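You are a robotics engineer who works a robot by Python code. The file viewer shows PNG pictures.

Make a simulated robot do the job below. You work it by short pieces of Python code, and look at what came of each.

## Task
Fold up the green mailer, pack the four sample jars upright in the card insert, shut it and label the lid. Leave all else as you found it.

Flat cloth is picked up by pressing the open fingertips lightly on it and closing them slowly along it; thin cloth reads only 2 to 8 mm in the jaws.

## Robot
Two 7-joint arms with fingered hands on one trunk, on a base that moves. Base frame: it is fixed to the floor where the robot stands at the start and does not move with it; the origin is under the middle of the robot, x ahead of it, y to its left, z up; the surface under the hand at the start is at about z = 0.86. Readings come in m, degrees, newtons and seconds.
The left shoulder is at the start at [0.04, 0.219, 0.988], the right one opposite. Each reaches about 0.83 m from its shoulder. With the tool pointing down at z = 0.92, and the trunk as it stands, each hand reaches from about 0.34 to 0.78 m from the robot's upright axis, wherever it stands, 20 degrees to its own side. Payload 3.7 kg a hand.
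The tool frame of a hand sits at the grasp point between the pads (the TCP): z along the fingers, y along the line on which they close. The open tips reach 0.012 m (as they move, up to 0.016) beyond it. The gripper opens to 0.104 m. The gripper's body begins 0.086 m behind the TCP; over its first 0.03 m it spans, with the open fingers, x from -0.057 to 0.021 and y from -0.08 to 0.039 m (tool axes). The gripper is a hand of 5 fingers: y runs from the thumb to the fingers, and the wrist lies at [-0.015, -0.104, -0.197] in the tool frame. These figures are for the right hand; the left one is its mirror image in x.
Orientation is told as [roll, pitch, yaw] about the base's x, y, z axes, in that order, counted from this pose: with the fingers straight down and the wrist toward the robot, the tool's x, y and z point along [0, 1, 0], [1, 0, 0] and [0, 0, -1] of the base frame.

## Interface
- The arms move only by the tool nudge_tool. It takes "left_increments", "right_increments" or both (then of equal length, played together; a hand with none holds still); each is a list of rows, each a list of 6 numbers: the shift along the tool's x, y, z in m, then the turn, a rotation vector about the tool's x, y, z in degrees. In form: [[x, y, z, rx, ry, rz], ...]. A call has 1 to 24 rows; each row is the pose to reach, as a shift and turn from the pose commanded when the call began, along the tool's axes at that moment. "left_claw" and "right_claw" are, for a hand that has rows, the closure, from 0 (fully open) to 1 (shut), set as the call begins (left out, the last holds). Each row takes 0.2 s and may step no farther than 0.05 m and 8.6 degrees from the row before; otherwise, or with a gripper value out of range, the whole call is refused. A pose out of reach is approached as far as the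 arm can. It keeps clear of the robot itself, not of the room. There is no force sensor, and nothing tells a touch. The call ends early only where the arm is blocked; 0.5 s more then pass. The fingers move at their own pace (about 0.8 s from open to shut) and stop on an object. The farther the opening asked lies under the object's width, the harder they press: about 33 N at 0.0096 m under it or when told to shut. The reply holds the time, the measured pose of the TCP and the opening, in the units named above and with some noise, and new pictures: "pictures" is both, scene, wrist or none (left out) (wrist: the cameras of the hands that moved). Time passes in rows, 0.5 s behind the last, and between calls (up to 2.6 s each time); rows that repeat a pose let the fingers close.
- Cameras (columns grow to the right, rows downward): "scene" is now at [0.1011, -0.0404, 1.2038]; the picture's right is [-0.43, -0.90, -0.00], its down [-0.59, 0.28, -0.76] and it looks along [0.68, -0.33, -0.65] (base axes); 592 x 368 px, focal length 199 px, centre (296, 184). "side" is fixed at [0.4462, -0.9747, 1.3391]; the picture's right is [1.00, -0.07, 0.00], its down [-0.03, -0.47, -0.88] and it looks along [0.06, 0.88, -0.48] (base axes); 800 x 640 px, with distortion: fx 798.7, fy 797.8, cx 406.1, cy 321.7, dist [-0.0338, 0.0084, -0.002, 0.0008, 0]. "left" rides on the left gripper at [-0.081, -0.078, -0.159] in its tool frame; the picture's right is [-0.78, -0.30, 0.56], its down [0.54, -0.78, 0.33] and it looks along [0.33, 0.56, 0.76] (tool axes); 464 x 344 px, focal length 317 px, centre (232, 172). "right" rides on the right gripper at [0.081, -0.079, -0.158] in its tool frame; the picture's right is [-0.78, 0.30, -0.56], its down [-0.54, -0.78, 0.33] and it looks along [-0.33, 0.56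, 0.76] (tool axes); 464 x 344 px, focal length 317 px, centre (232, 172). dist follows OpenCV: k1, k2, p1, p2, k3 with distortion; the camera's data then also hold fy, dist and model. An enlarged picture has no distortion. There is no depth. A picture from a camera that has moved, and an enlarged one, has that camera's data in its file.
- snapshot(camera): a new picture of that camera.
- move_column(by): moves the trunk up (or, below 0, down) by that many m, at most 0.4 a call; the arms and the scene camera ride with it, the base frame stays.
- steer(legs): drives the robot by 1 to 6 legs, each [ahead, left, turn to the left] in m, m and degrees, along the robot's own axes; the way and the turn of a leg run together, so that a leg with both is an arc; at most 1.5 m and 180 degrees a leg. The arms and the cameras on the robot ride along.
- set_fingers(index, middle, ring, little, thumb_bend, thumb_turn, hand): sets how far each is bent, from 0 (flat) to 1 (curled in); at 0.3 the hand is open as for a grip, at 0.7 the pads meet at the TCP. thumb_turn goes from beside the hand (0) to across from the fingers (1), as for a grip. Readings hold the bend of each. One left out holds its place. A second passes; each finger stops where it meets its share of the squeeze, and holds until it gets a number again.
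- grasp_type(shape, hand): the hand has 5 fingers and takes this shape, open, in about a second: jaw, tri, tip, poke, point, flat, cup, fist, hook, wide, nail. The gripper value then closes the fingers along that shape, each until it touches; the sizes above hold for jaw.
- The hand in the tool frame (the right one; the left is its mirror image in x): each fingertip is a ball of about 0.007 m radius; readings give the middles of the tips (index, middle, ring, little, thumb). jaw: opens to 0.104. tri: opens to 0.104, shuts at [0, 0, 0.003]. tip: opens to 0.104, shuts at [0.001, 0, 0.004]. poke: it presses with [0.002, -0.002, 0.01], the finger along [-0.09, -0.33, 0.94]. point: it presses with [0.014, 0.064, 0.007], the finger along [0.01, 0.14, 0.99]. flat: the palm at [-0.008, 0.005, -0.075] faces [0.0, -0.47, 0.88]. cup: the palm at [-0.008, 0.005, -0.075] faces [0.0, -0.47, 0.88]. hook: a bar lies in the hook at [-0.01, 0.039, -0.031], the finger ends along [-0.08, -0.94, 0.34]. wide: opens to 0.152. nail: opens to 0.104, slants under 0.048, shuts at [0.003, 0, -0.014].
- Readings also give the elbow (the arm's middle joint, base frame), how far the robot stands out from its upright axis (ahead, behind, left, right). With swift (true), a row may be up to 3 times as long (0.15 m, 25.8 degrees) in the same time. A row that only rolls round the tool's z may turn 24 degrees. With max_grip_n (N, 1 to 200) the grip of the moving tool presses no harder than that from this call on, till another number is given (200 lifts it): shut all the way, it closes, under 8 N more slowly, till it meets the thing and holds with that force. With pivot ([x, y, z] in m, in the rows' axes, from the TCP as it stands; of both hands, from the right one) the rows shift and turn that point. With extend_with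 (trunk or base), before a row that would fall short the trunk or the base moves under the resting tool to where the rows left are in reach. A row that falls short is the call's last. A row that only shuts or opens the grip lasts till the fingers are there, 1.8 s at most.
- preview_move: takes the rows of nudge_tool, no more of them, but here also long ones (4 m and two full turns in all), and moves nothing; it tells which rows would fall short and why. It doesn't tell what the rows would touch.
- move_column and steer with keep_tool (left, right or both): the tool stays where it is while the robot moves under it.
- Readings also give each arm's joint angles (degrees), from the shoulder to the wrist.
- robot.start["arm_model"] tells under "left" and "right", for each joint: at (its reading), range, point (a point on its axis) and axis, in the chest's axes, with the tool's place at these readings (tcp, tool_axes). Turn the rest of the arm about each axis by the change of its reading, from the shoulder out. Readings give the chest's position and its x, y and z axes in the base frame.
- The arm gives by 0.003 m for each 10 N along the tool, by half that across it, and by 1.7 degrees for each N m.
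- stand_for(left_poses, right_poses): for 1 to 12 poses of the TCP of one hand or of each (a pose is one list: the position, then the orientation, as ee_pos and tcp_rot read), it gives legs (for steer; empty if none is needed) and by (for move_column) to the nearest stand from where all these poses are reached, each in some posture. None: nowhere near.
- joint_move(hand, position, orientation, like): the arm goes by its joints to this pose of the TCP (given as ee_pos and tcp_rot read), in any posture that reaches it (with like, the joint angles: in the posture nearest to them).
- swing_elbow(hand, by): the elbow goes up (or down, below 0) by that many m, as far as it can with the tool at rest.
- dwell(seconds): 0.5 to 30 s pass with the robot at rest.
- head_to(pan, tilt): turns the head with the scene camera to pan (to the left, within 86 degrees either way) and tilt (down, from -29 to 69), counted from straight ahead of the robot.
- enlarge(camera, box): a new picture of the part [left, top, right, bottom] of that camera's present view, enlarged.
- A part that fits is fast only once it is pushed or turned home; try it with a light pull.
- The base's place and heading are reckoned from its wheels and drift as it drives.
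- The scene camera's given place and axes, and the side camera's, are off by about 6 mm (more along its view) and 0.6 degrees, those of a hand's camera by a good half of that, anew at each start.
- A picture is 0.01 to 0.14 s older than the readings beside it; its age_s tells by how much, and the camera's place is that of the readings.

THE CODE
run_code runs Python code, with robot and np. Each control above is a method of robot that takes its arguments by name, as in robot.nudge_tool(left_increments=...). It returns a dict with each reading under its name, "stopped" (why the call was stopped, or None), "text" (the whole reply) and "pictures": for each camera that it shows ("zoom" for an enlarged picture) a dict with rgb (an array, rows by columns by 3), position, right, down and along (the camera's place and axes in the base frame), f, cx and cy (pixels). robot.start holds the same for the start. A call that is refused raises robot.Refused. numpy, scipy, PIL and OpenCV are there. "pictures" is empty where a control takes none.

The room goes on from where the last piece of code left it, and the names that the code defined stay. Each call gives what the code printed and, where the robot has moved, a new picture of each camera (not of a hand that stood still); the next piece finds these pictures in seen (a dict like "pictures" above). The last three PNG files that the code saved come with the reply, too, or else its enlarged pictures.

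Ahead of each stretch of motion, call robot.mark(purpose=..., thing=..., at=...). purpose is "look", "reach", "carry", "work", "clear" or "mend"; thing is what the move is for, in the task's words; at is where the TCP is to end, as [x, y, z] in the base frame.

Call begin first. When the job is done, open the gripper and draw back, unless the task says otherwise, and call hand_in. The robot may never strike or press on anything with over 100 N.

Request:
begin()

```text
The code runs in /workdir/runs/start0.
clock: 0.0
left_ee_pos: [0.4258, 0.0271, 1.0993]
left_tcp_rot: [0.0, -0.1, 0.1]
left_finger_gap: 0.1038
left_shape: jaw
left_bend: [0.3, 0.3, 0.3, 0.3, 0.3, 0.97]
left_fingertips: [[-0.0068, 0.0577, 0.0031], [0.0104, 0.0591, 0.0041], [0.0282, 0.0601, 0.0002], [0.043, 0.0572, -0.0194], [0.0001, -0.0586, 0.0023]]
left_joint angles: [133.5, 20.7, -84.1, 91.9, -83.6, 97.9, -108.0]
left_elbow: [0.2591, 0.3148, 1.1975]
right_ee_pos: [0.3885, -0.3588, 1.0998]
right_tcp_rot: [0.0, 0.1, 0.0]
right_finger_gap: 0.1036
right_shape: jaw
right_bend: [0.3, 0.3, 0.3, 0.3, 0.3, 0.97]
right_fingertips: [[0.006, 0.0578, 0.0026], [-0.011, 0.0592, 0.0033], [-0.0275, 0.0587, 0.0003], [-0.0431, 0.0574, -0.0189], [-0.0007, -0.0595, 0.0016]]
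right_joint angles: [113.6, 64.9, -53.2, 100.2, 88.5, -115.2, 33.1]
right_elbow: [0.1712, -0.5008, 1.0578]
trunk travel left (down, up): [-0.225, 0.246]
robot x, y, heading: [0.0003, 0.0007, 0.0]
stands out: [0.502, 0.428, 0.374, 0.575]
chest position: [0.0012, -0.0008, 0.9877]
chest axes: [[1.0, 0.0, -0.0008], [0.0, 1.0, 0.0015], [0.0008, -0.0015, 1.0]]
head pan, tilt: [-25.7, 40.7]
at 0 s; pictures: scene, right, left, side
```

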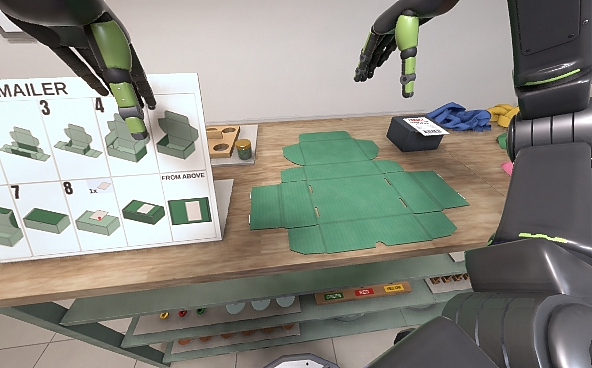

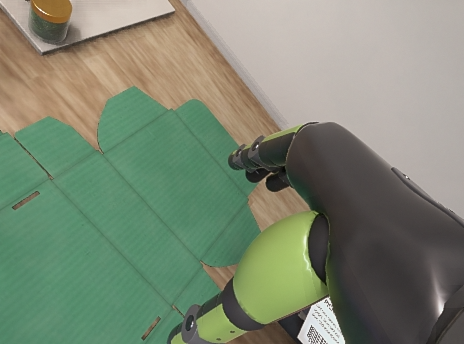

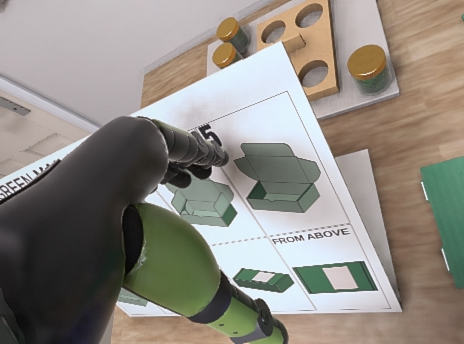

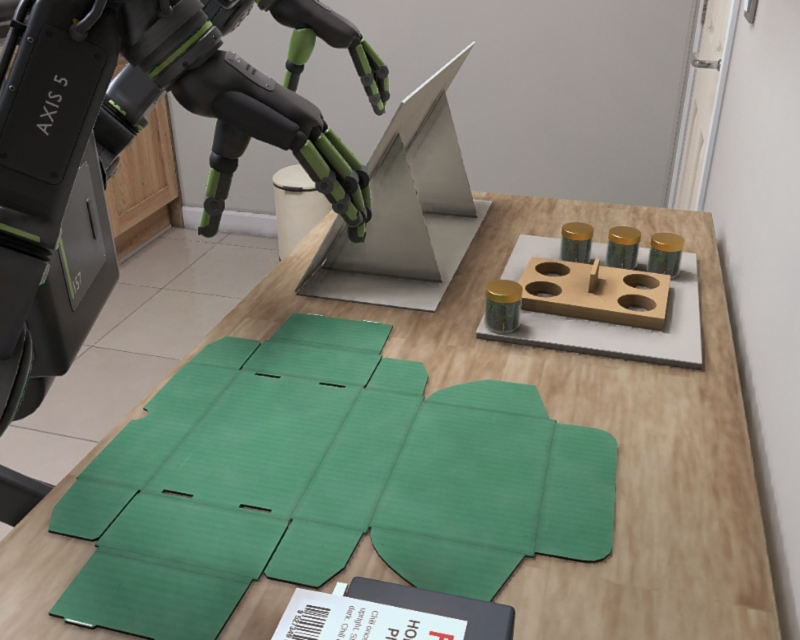

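```python
import numpy as np, json
from PIL import Image
s=robot.start
print(s.keys())
for k,v in s.items():
    if k not in('pictures','text'): print(k,v)
for k,p in s['pictures'].items():
    print(k,{a:b for a,b in p.items() if a!='rgb'})
r=robot.enlarge(camera='scene',box=[0,70,240,270])
print(r['text'])
```

```text
dict_keys(['stopped', 'text', 'clock', 'left_ee_pos', 'left_tcp_rot', 'left_finger_gap', 'left_shape', 'left_bend', 'left_fingertips', 'left_joint angles', 'left_elbow', 'right_ee_pos', 'right_tcp_rot', 'right_finger_gap', 'right_shape', 'right_bend', 'right_fingertips', 'right_joint angles', 'right_elbow', 'trunk travel left (down, up)', 'robot x, y, heading', 'stands out', 'chest position', 'chest axes', 'head pan, tilt', 'pictures', 'arm_model'])
stopped None
clock 0.0
left_ee_pos [0.4258, 0.0271, 1.0993]
left_tcp_rot [0.0, -0.1, 0.1]
left_finger_gap 0.1038
left_shape jaw
left_bend [0.3, 0.3, 0.3, 0.3, 0.3, 0.97]
left_fingertips [[-0.0068, 0.0577, 0.0031], [0.0104, 0.0591, 0.0041], [0.0282, 0.0601, 0.0002], [0.043, 0.0572, -0.0194], [0.0001, -0.0586, 0.0023]]
left_joint angles [133.5, 20.7, -84.1, 91.9, -83.6, 97.9, -108.0]
left_elbow [0.2591, 0.3148, 1.1975]
right_ee_pos [0.3885, -0.3588, 1.0998]
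right_tcp_rot [0.0, 0.1, 0.0]
right_finger_gap 0.1036
right_shape jaw
right_bend [0.3, 0.3, 0.3, 0.3, 0.3, 0.97]
right_fingertips [[0.006, 0.0578, 0.0026], [-0.011, 0.0592, 0.0033], [-0.0275, 0.0587, 0.0003], [-0.0431, 0.0574, -0.0189], [-0.0007, -0.0595, 0.0016]]
right_joint angles [113.6, 64.9, -53.2, 100.2, 88.5, -115.2, 33.1]
right_elbow [0.1712, -0.5008, 1.0578]
trunk travel left (down, up) [-0.225, 0.246]
robot x, y, heading [0.0003, 0.0007, 0.0]
stands out [0.502, 0.428, 0.374, 0.575]
chest position [0.0012, -0.0008, 0.9877]
chest axes [[1.0, 0.0, -0.0008], [0.0, 1.0, 0.0015], [0.0008, -0.0015, 1.0]]
head pan, tilt [-25.7, 40.7]
arm_model {'left': {'at': [133.49, 20.68, -84.13, 91.89, -83.62, 97.91, -107.95], 'range': [[-66.0, 170.0], [-23.0, 147.0], [-147.0, 147.0], [2.0, 144.0], [-164.0, 164.0], [-115.0, 115.0], [-172.0, 172.0]], 'point': [[0.0392, 0.1521, 0.0004], [0.0392, 0.2206, 0.0003], [0.1038, 0.2543, 0.0616], [0.2581, 0.3143, 0.2109], [0.2869, 0.2326, 0.2517], [0.3191, 0.0452, 0.3106], [0.3523, 0.0451, 0.2668]], 'axis': [[0.0, -1.0, 0.0015], [-0.6888, 0.0011, 0.725], [-0.6783, -0.3541, -0.6439], [0.7113, -0.0967, -0.6962], [-0.1619, 0.9414, -0.2961], [0.7588, 0.3105, 0.5726], [-0.6027, 0.0012, 0.798]], 'slides': [False, False, False, False, False, False, False], 'tcp': [0.4238, 0.0298, 0.1136], 'tool_axes': [[-0.0012, 1.0, -0.0025], [1.0, 0.0012, 0.0011], [0.0011, -0.0025, -1.0]]}, 'right': {'at': [113.57, 64.89, -53.17, 100.19, 88.52, -115.21, 33.07], 'range': [[-66.0, 170.0], [-23.0, 147.0], [-147.0, 147.0], [2.0, 144.0], [-164.0, 164.0], [-115.0, 115.0], [-172.0, 172.0]], 'point': [[0.0392, -0.1492, 0.0008], [0.0392, -0.2177, 0.0009], [0.0762, -0.3038, 0.0172], [0.171, -0.498, 0.0721], [0.2128, -0.4682, 0.153], [0.2822, -0.3695, 0.3113], [0.3154, -0.3696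, 0.2674]], 'axis': [[0.0, -1.0, 0.0015], [0.4006, -0.0014, -0.9162], [0.3888, -0.9053, 0.1713], [-0.818, -0.2536, 0.5164], [0.3485, 0.4956, 0.7955], [0.4363, -0.837, 0.3303], [0.6021, -0.0012, -0.7984]], 'slides': [False, False, False, False, False, False, False], 'tcp': [0.3867, -0.3548, 0.1141], 'tool_axes': [[-0.0007, 1.0, -0.002], [1.0, 0.0007, 0.0004], [0.0004, -0.002, -1.0]]}}
scene {'position': array([ 0.1011, -0.0404,  1.2038]), 'right': array([-0.4341, -0.9009, -0.001 ]), 'down': array([-0.5886,  0.2845, -0.7567]), 'along': array([ 0.6819, -0.3279, -0.6538]), 'f': 199.2, 'cx': 296.0, 'cy': 184.0, 'age_s': 0.015}
right {'position': array([ 0.3101, -0.2762,  1.2577]), 'right': array([ 0.2979, -0.7765,  0.5552]), 'down': array([-0.7765, -0.5354, -0.3322]), 'along': array([ 0.5551, -0.3322, -0.7625]), 'f': 316.7, 'cx': 232.0, 'cy': 172.0, 'age_s': 0.036}
left {'position': array([ 0.3472, -0.0557,  1.2576]), 'right': array([-0.2947, -0.7762, -0.5574]), 'down': array([-0.7774,  0.5339, -0.3325]), 'along': array([ 0.5557,  0.3354, -0.7607]), 'f': 316.7, 'cx': 232.0, 'cy': 172.0, 'age_s': 0.043}
side {'position': array([ 0.4462, -0.9747,  1.3391]), 'right': array([ 0.9973, -0.0734,  0.    ]), 'down': array([-0.0349, -0.4742, -0.8797]), 'along': array([ 0.0646,  0.8773, -0.4755]), 'f': 798.7, 'cx': 406.1, 'cy': 321.7, 'fy': 797.8, 'dist': array([-0.0338,  0.0084, -0.002 ,  0.0008,  0.    ]), 'model': 'radial', 'age_s': 0.047}
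1.84 times; it has an f, cx and cy of its own
at 0 s; pictures: 002_zoom.png
```

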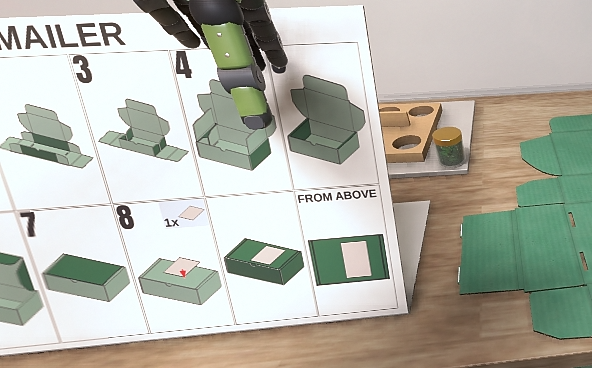

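```python
robot.mark(purpose='look',thing='instruction card',at=[0.4258,0.0271,1.0993])
r=robot.head_to(pan=20,tilt=35)
print(r['text'])
```

```text
clock: 1.5
left_ee_pos: [0.4259, 0.0271, 1.0996]
left_tcp_rot: [0.1, 0.0, 0.1]
left_finger_gap: 0.1038
left_shape: jaw
left_bend: [0.3, 0.3, 0.3, 0.3, 0.3, 0.97]
left_fingertips: [[-0.0068, 0.0577, 0.0031], [0.0104, 0.0591, 0.0041], [0.0282, 0.0601, 0.0002], [0.043, 0.0572, -0.0194], [0.0001, -0.0586, 0.0023]]
left_joint angles: [133.5, 20.6, -84.1, 91.7, -83.6, 98.0, -108.0]
left_elbow: [0.258, 0.3123, 1.2007]
right_ee_pos: [0.3889, -0.3585, 1.0995]
right_tcp_rot: [0.0, 0.1, 0.0]
right_finger_gap: 0.1036
right_shape: jaw
right_bend: [0.3, 0.3, 0.3, 0.3, 0.3, 0.97]
right_fingertips: [[0.006, 0.0578, 0.0026], [-0.011, 0.0592, 0.0033], [-0.0275, 0.0587, 0.0003], [-0.0431, 0.0574, -0.0189], [-0.0007, -0.0595, 0.0016]]
right_joint angles: [113.5, 64.9, -53.2, 100.1, 88.5, -115.2, 33.1]
right_elbow: [0.1719, -0.4984, 1.0568]
trunk travel left (down, up): [-0.225, 0.246]
robot x, y, heading: [0.0003, 0.0007, 0.0]
stands out: [0.502, 0.428, 0.374, 0.575]
chest position: [0.0012, -0.0007, 0.9877]
chest axes: [[1.0, 0.0, -0.0008], [0.0, 1.0, 0.0014], [0.0008, -0.0014, 1.0]]
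head pan, tilt: [20.0, 34.9]
at 2 s; pictures: scene, side
```

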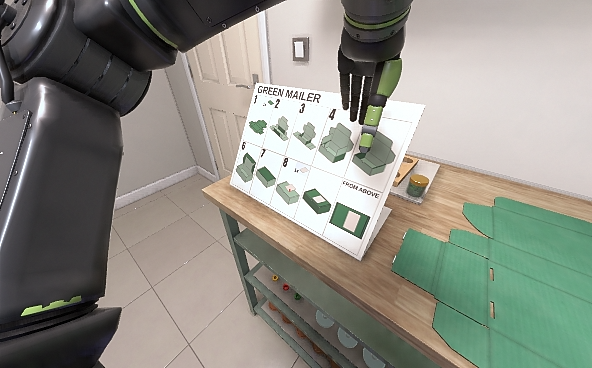

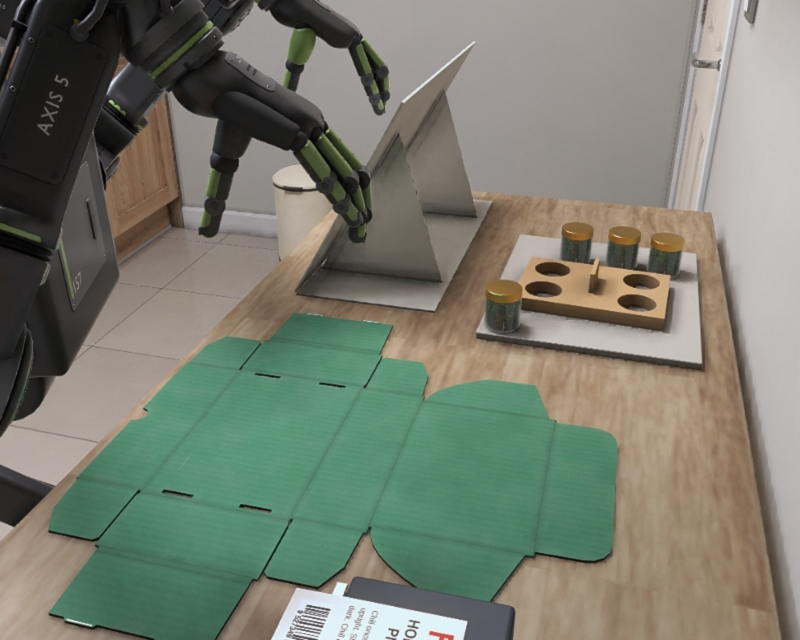

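```python
import cv2
def save(img,name,scale=1):
    im=Image.fromarray(np.asarray(img).astype(np.uint8))
    if scale!=1: im=im.resize((int(im.width*scale),int(im.height*scale)),Image.LANCZOS)
    im.save(name)
def zoom(cam,box,name=None,scale=2):
    r=robot.enlarge(camera=cam,box=box)
    p=r['pictures']['zoom']
    if name: save(p['rgb'],name,scale)
    return p
z1=zoom('scene',[235,85,335,150],'z1.png')
z2=zoom('scene',[225,135,335,210],'z2.png')
z3=zoom('scene',[295,100,415,180],'z3.png')
```

```text
at 2 s; pictures: z1.png, z2.png, z3.png
```

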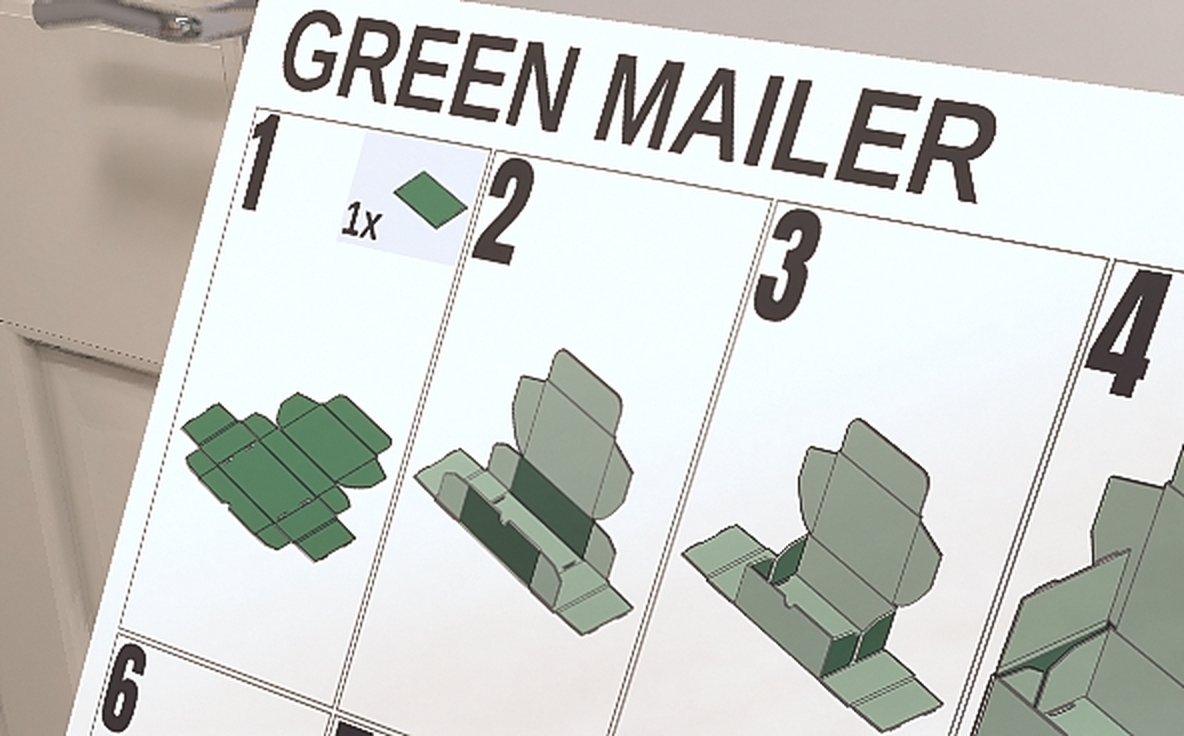

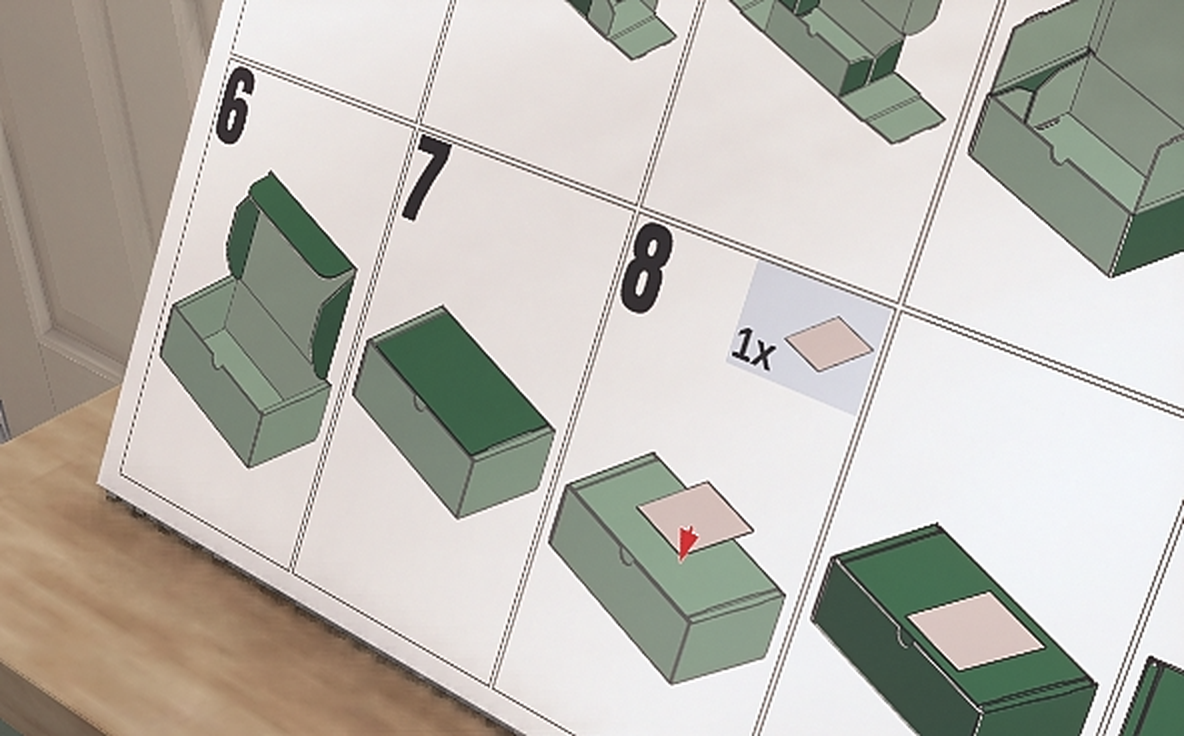

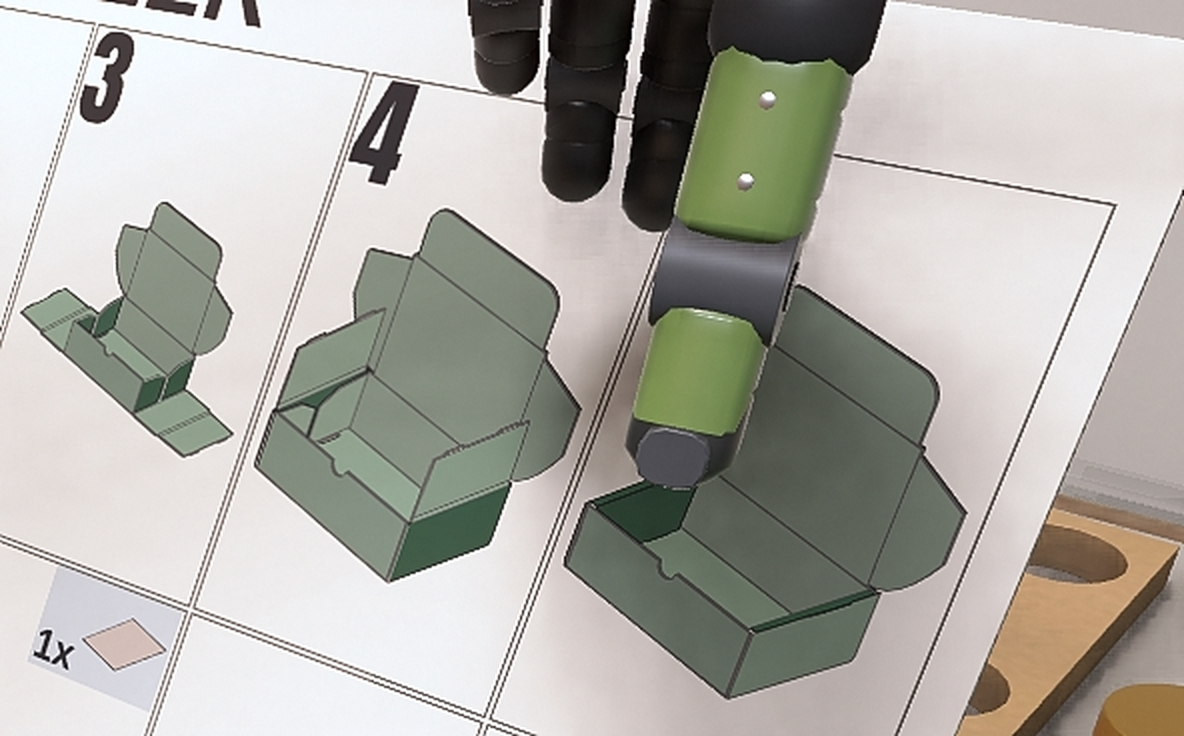

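```python
z1=zoom('scene',[295,175,385,250],'z1.png')
z2=zoom('side',[0,300,400,640],'z2.png',1.5)
z3=zoom('side',[300,340,640,640],'z3.png',1.5)
```

```text
at 2 s; pictures: z1.png, z2.png, z3.png
```

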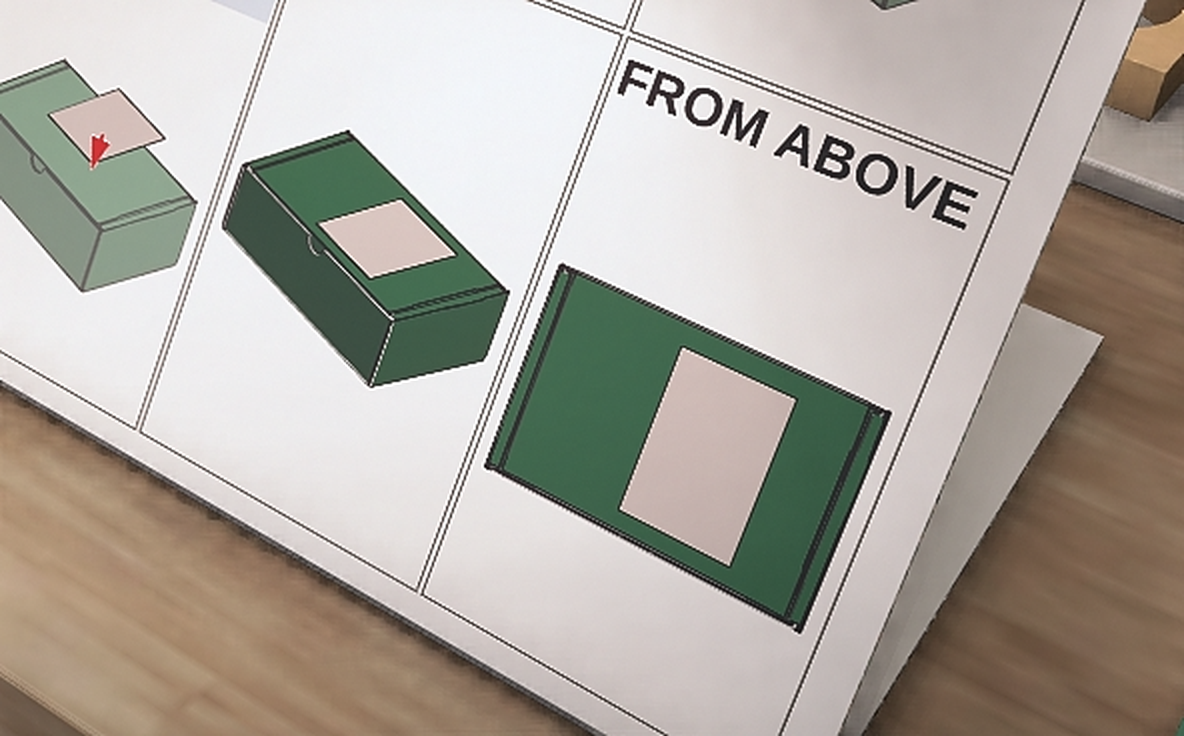

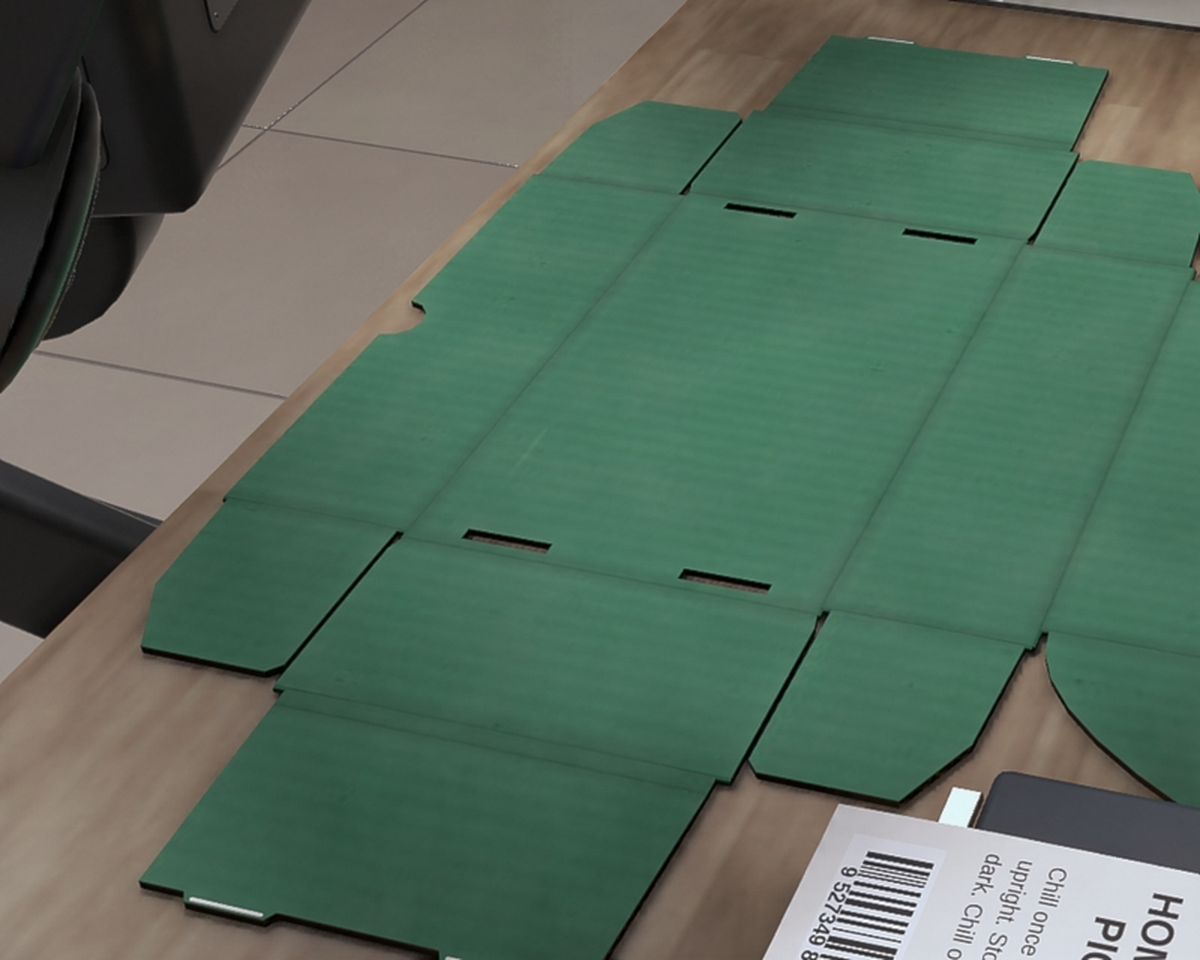

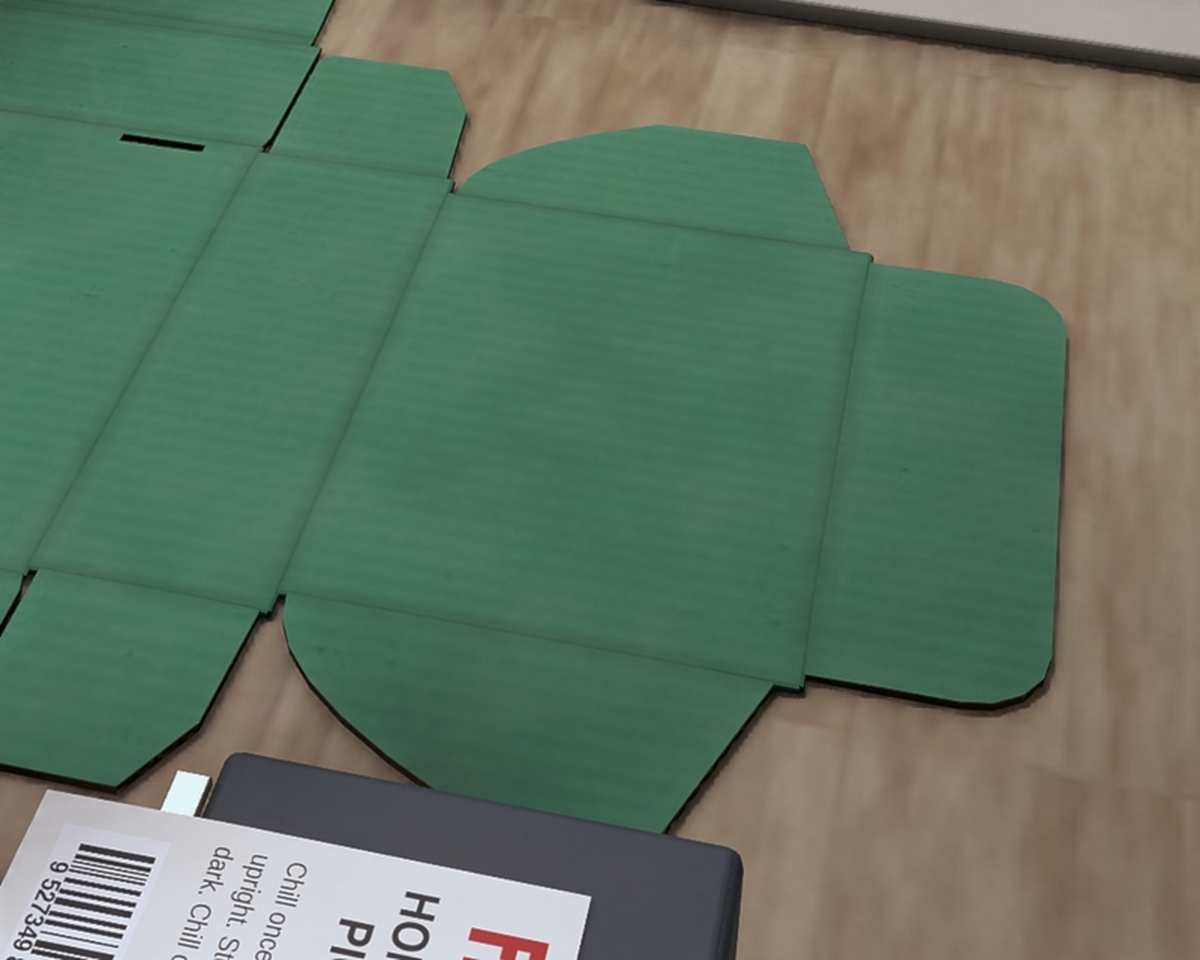

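```python
z1=zoom('side',[460,200,720,380],'z1.png',1.5)
z2=zoom('side',[250,540,530,640],'z2.png',1.5)
z3=zoom('left',[220,220,420,330],'z3.png',2)
```

```text
at 2 s; pictures: z1.png, z2.png, z3.png
```

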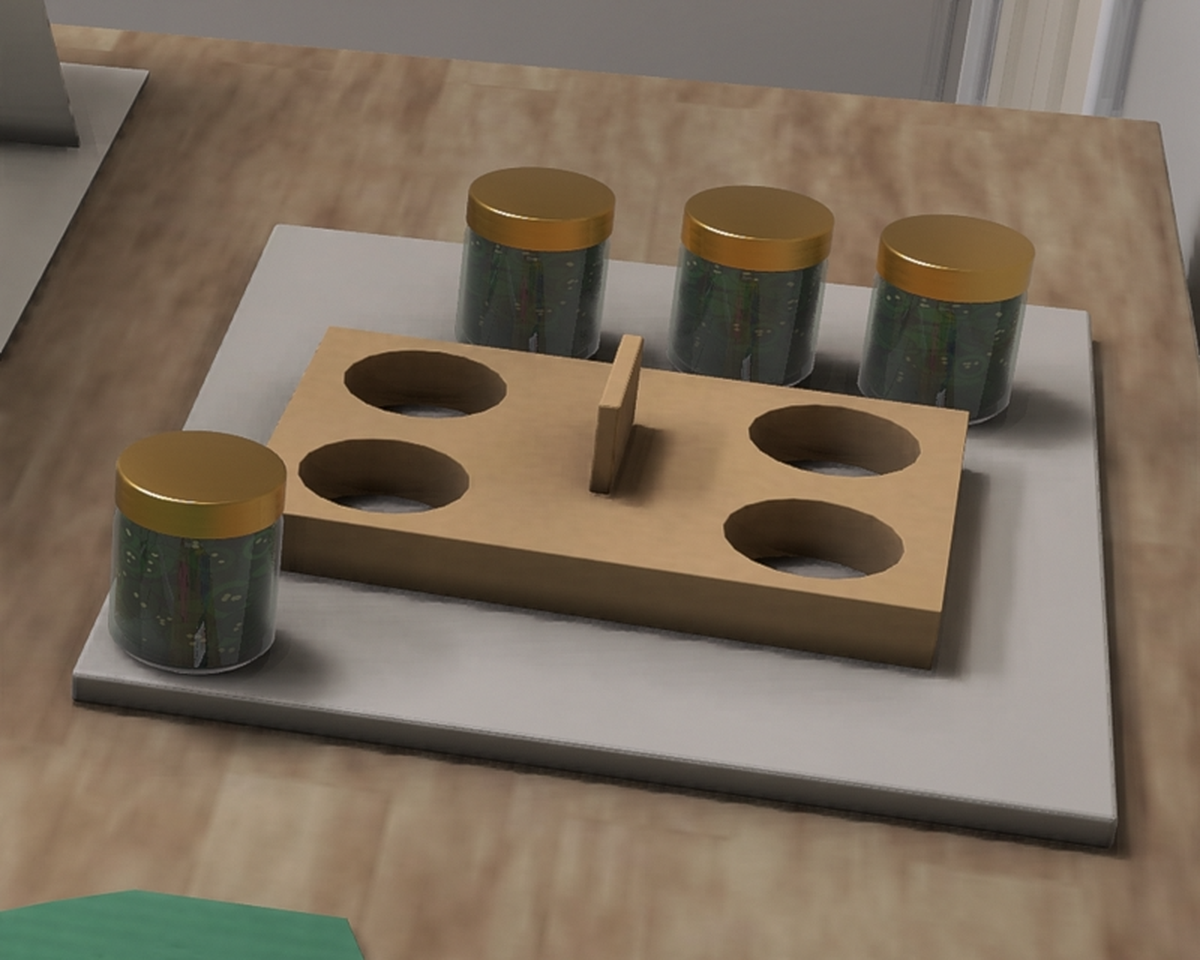

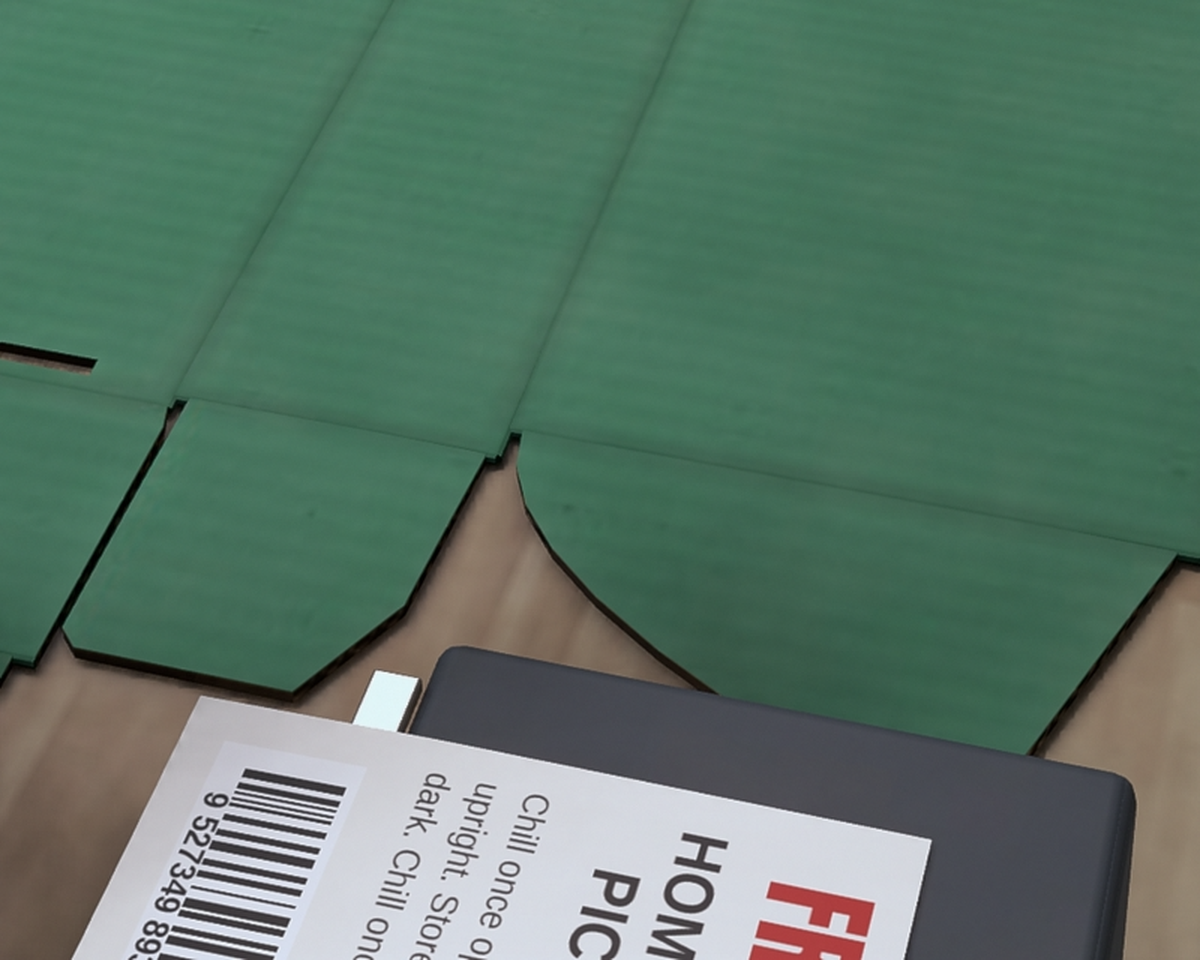

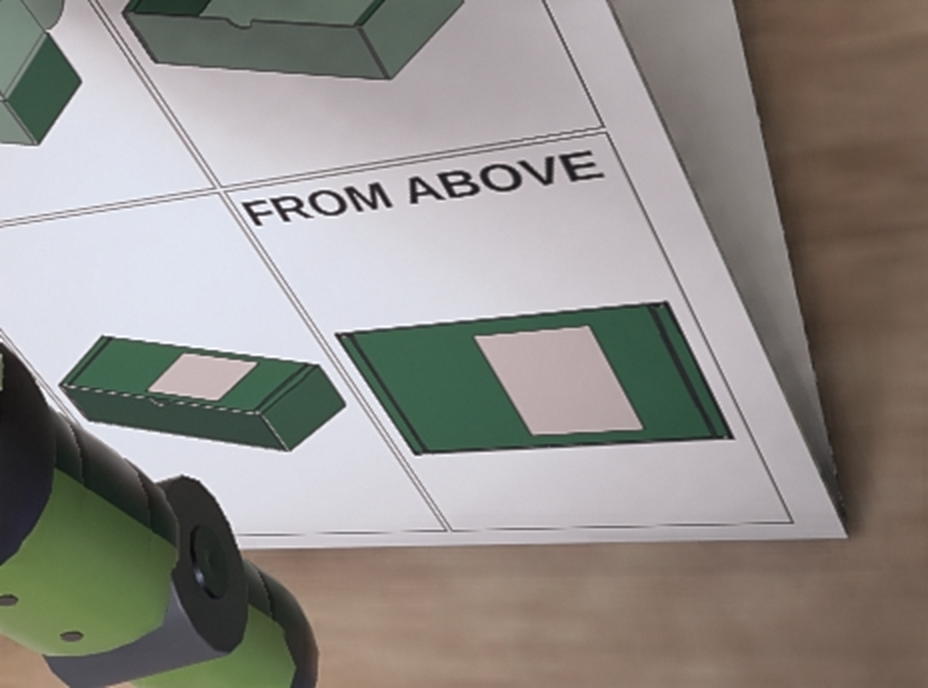

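```python
robot.mark(purpose='look',thing='green mailer',at=[0.3885,-0.3588,1.0998])
r=robot.head_to(pan=-32,tilt=42)
from scipy.spatial.transform import Rotation as Rot
def camR(p): return np.array([p['right'],p['down'],p['along']],float)
def proj(p,X):
    X=np.atleast_2d(np.asarray(X,float))
    c=(X-np.asarray(p['position']))@camR(p).T
    x=c[:,0]/c[:,2]; y=c[:,1]/c[:,2]
    if 'dist' in p and p['dist'] is not None:
        k1,k2,p1,p2,k3=p['dist']; r2=x*x+y*y
        rad=1+k1*r2+k2*r2*r2+k3*r2**3
        x,y=x*rad+2*p1*x*y+p2*(r2+2*x*x), y*rad+p1*(r2+2*y*y)+2*p2*x*y
    return np.stack([p['f']*x+p['cx'],p.get('fy',p['f'])*y+p['cy']],1)
def ray(p,u,v):
    x=(u-p['cx'])/p['f']; y=(v-p['cy'])/p.get('fy',p['f'])
    if 'dist' in p and p['dist'] is not None:
        K=np.array([[p['f'],0,p['cx']],[0,p.get('fy',p['f']),p['cy']],[0,0,1]])
        x,y=cv2.undistortPoints(np.array([[[u,v]]],float),K,np.array(p['dist']))[0,0]
    d=np.array([x,y,1])@camR(p)
    return np.asarray(p['position'],float),d/np.linalg.norm(d)
def onz(p,u,v,z):
    o,d=ray(p,u,v); return o+d*(z-o[2])/d[2]
def tri(obs):
    A=np.zeros((3,3));b=np.zeros(3);rs=[]
    for p,u,v in obs:
        o,d=ray(p,u,v);M=np.eye(3)-np.outer(d,d);A+=M;b+=M@o;rs.append((o,M))
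    X=np.linalg.solve(A,b)
    return X,[round(float(np.linalg.norm(M@(X-o))),4) for o,M in rs]
def ortho(p,z,xr,yr,res=0.0008,grid=0.05):
    # picture: up=+x, left=+y
    xs=np.arange(xr[1],xr[0],-res); ys=np.arange(yr[1],yr[0],-res)
    XX,YY=np.meshgrid(xs,ys,indexing='ij')
    P=np.stack([XX.ravel(),YY.ravel(),np.full(XX.size,z)],1)
    uv=proj(p,P).reshape(XX.shape+(2,)).astype(np.float32)
    im=cv2.remap(np.ascontiguousarray(p['rgb']),uv[...,0]-0.5,uv[...,1]-0.5,cv2.INTER_CUBIC)
    if grid:
        im=im.copy()
        for x in np.arange(np.ceil(xr[0]/grid)*grid,xr[1],grid):
            r_=int(round((xr[1]-x)/res)); 
            if r_<im.shape[0]: im[r_,::4]=(255,255,0)
            cv2.putText(im,'%.2f'%x,(0,r_),0,0.4,(255,0,0),1)
        for y in np.arange(np.ceil(yr[0]/grid)*grid,yr[1],grid):
            c_=int(round((yr[1]-y)/res)); 
            if c_<im.shape[1]: im[::4,c_]=(255,255,0)
            cv2.putText(im,'%.2f'%y,(c_,12),0,0.4,(255,0,0),1)
    return im
sc=r['pictures']['scene']
sd=robot.snapshot(camera='side')['pictures']['side']
save(ortho(sc,0.862,(0.15,0.85),(-0.7,0.2)),'o1.png')
save(ortho(sd,0.862,(0.15,0.85),(-0.7,0.2)),'o2.png')
```

```text
at 3 s; pictures: scene, side, o1.png, o2.png
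```

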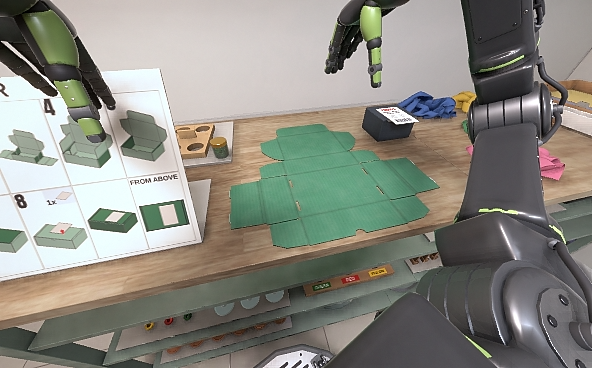

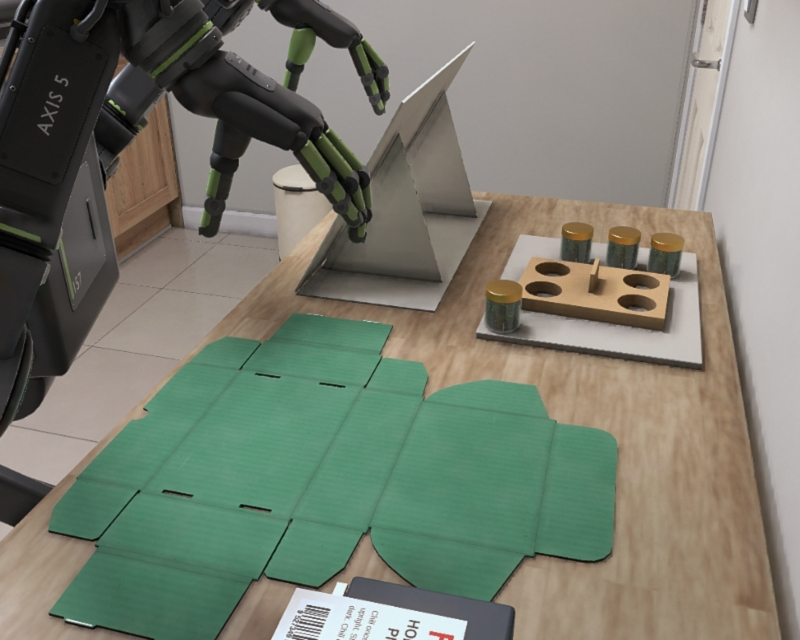

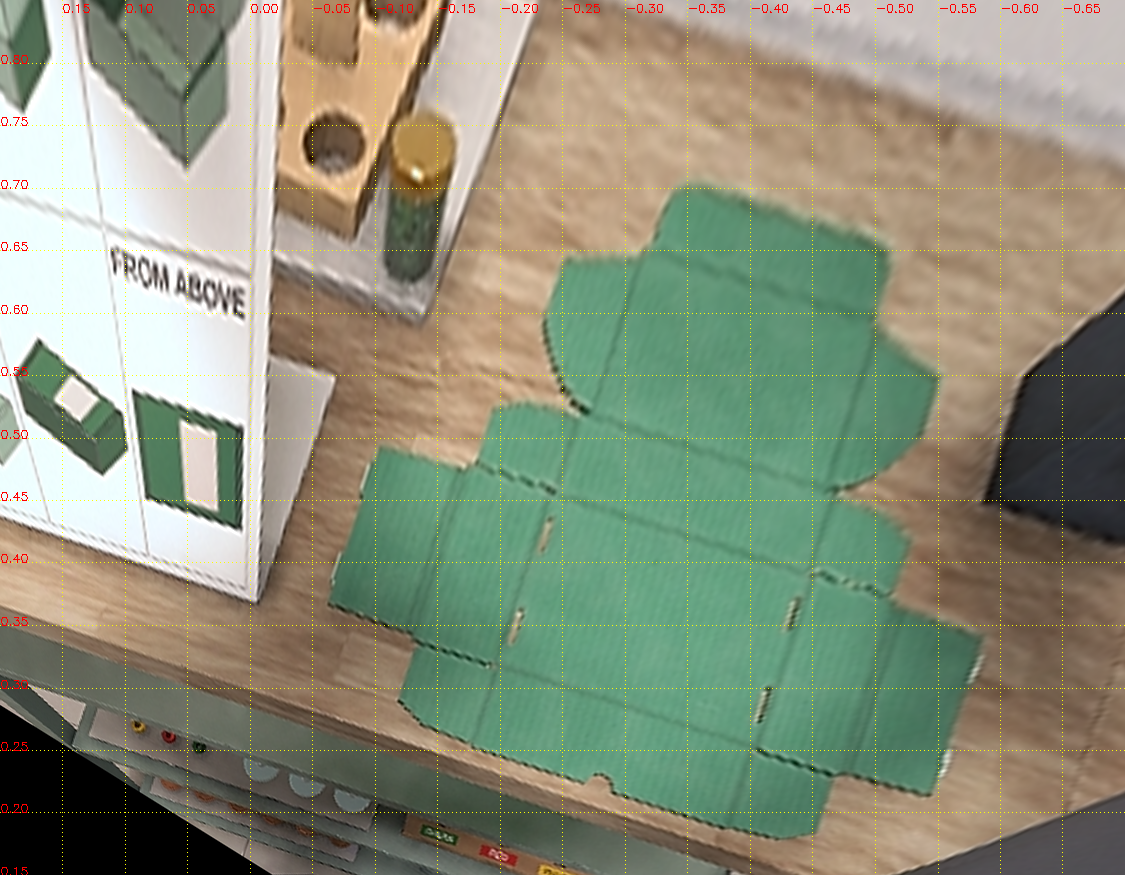

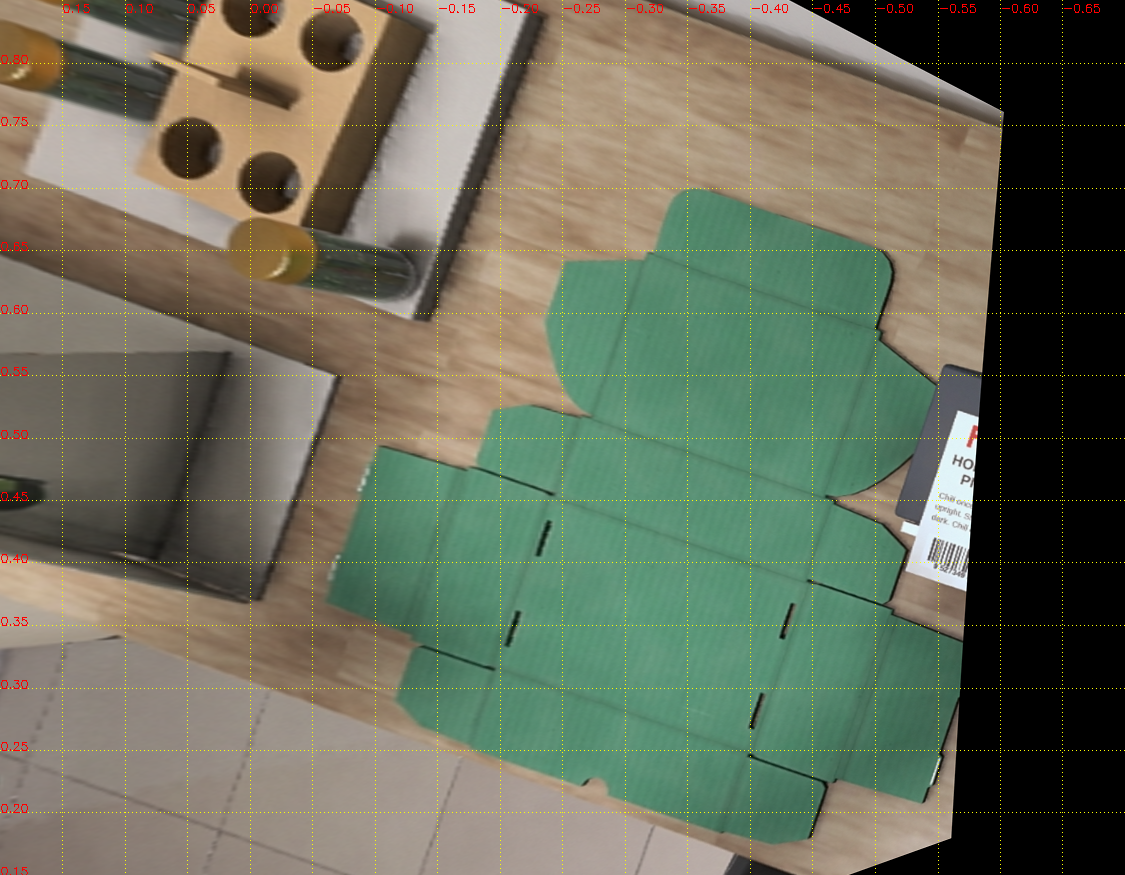

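```python
z1=zoom('side',[30,520,190,640],'z1.png',1.5)
z2=zoom('side',[490,480,640,600],'z2.png',1.5)
z3=zoom('scene',[220,175,330,255],'z3.png',2)
```

```text
at 3 s; pictures: z1.png, z2.png, z3.png
```

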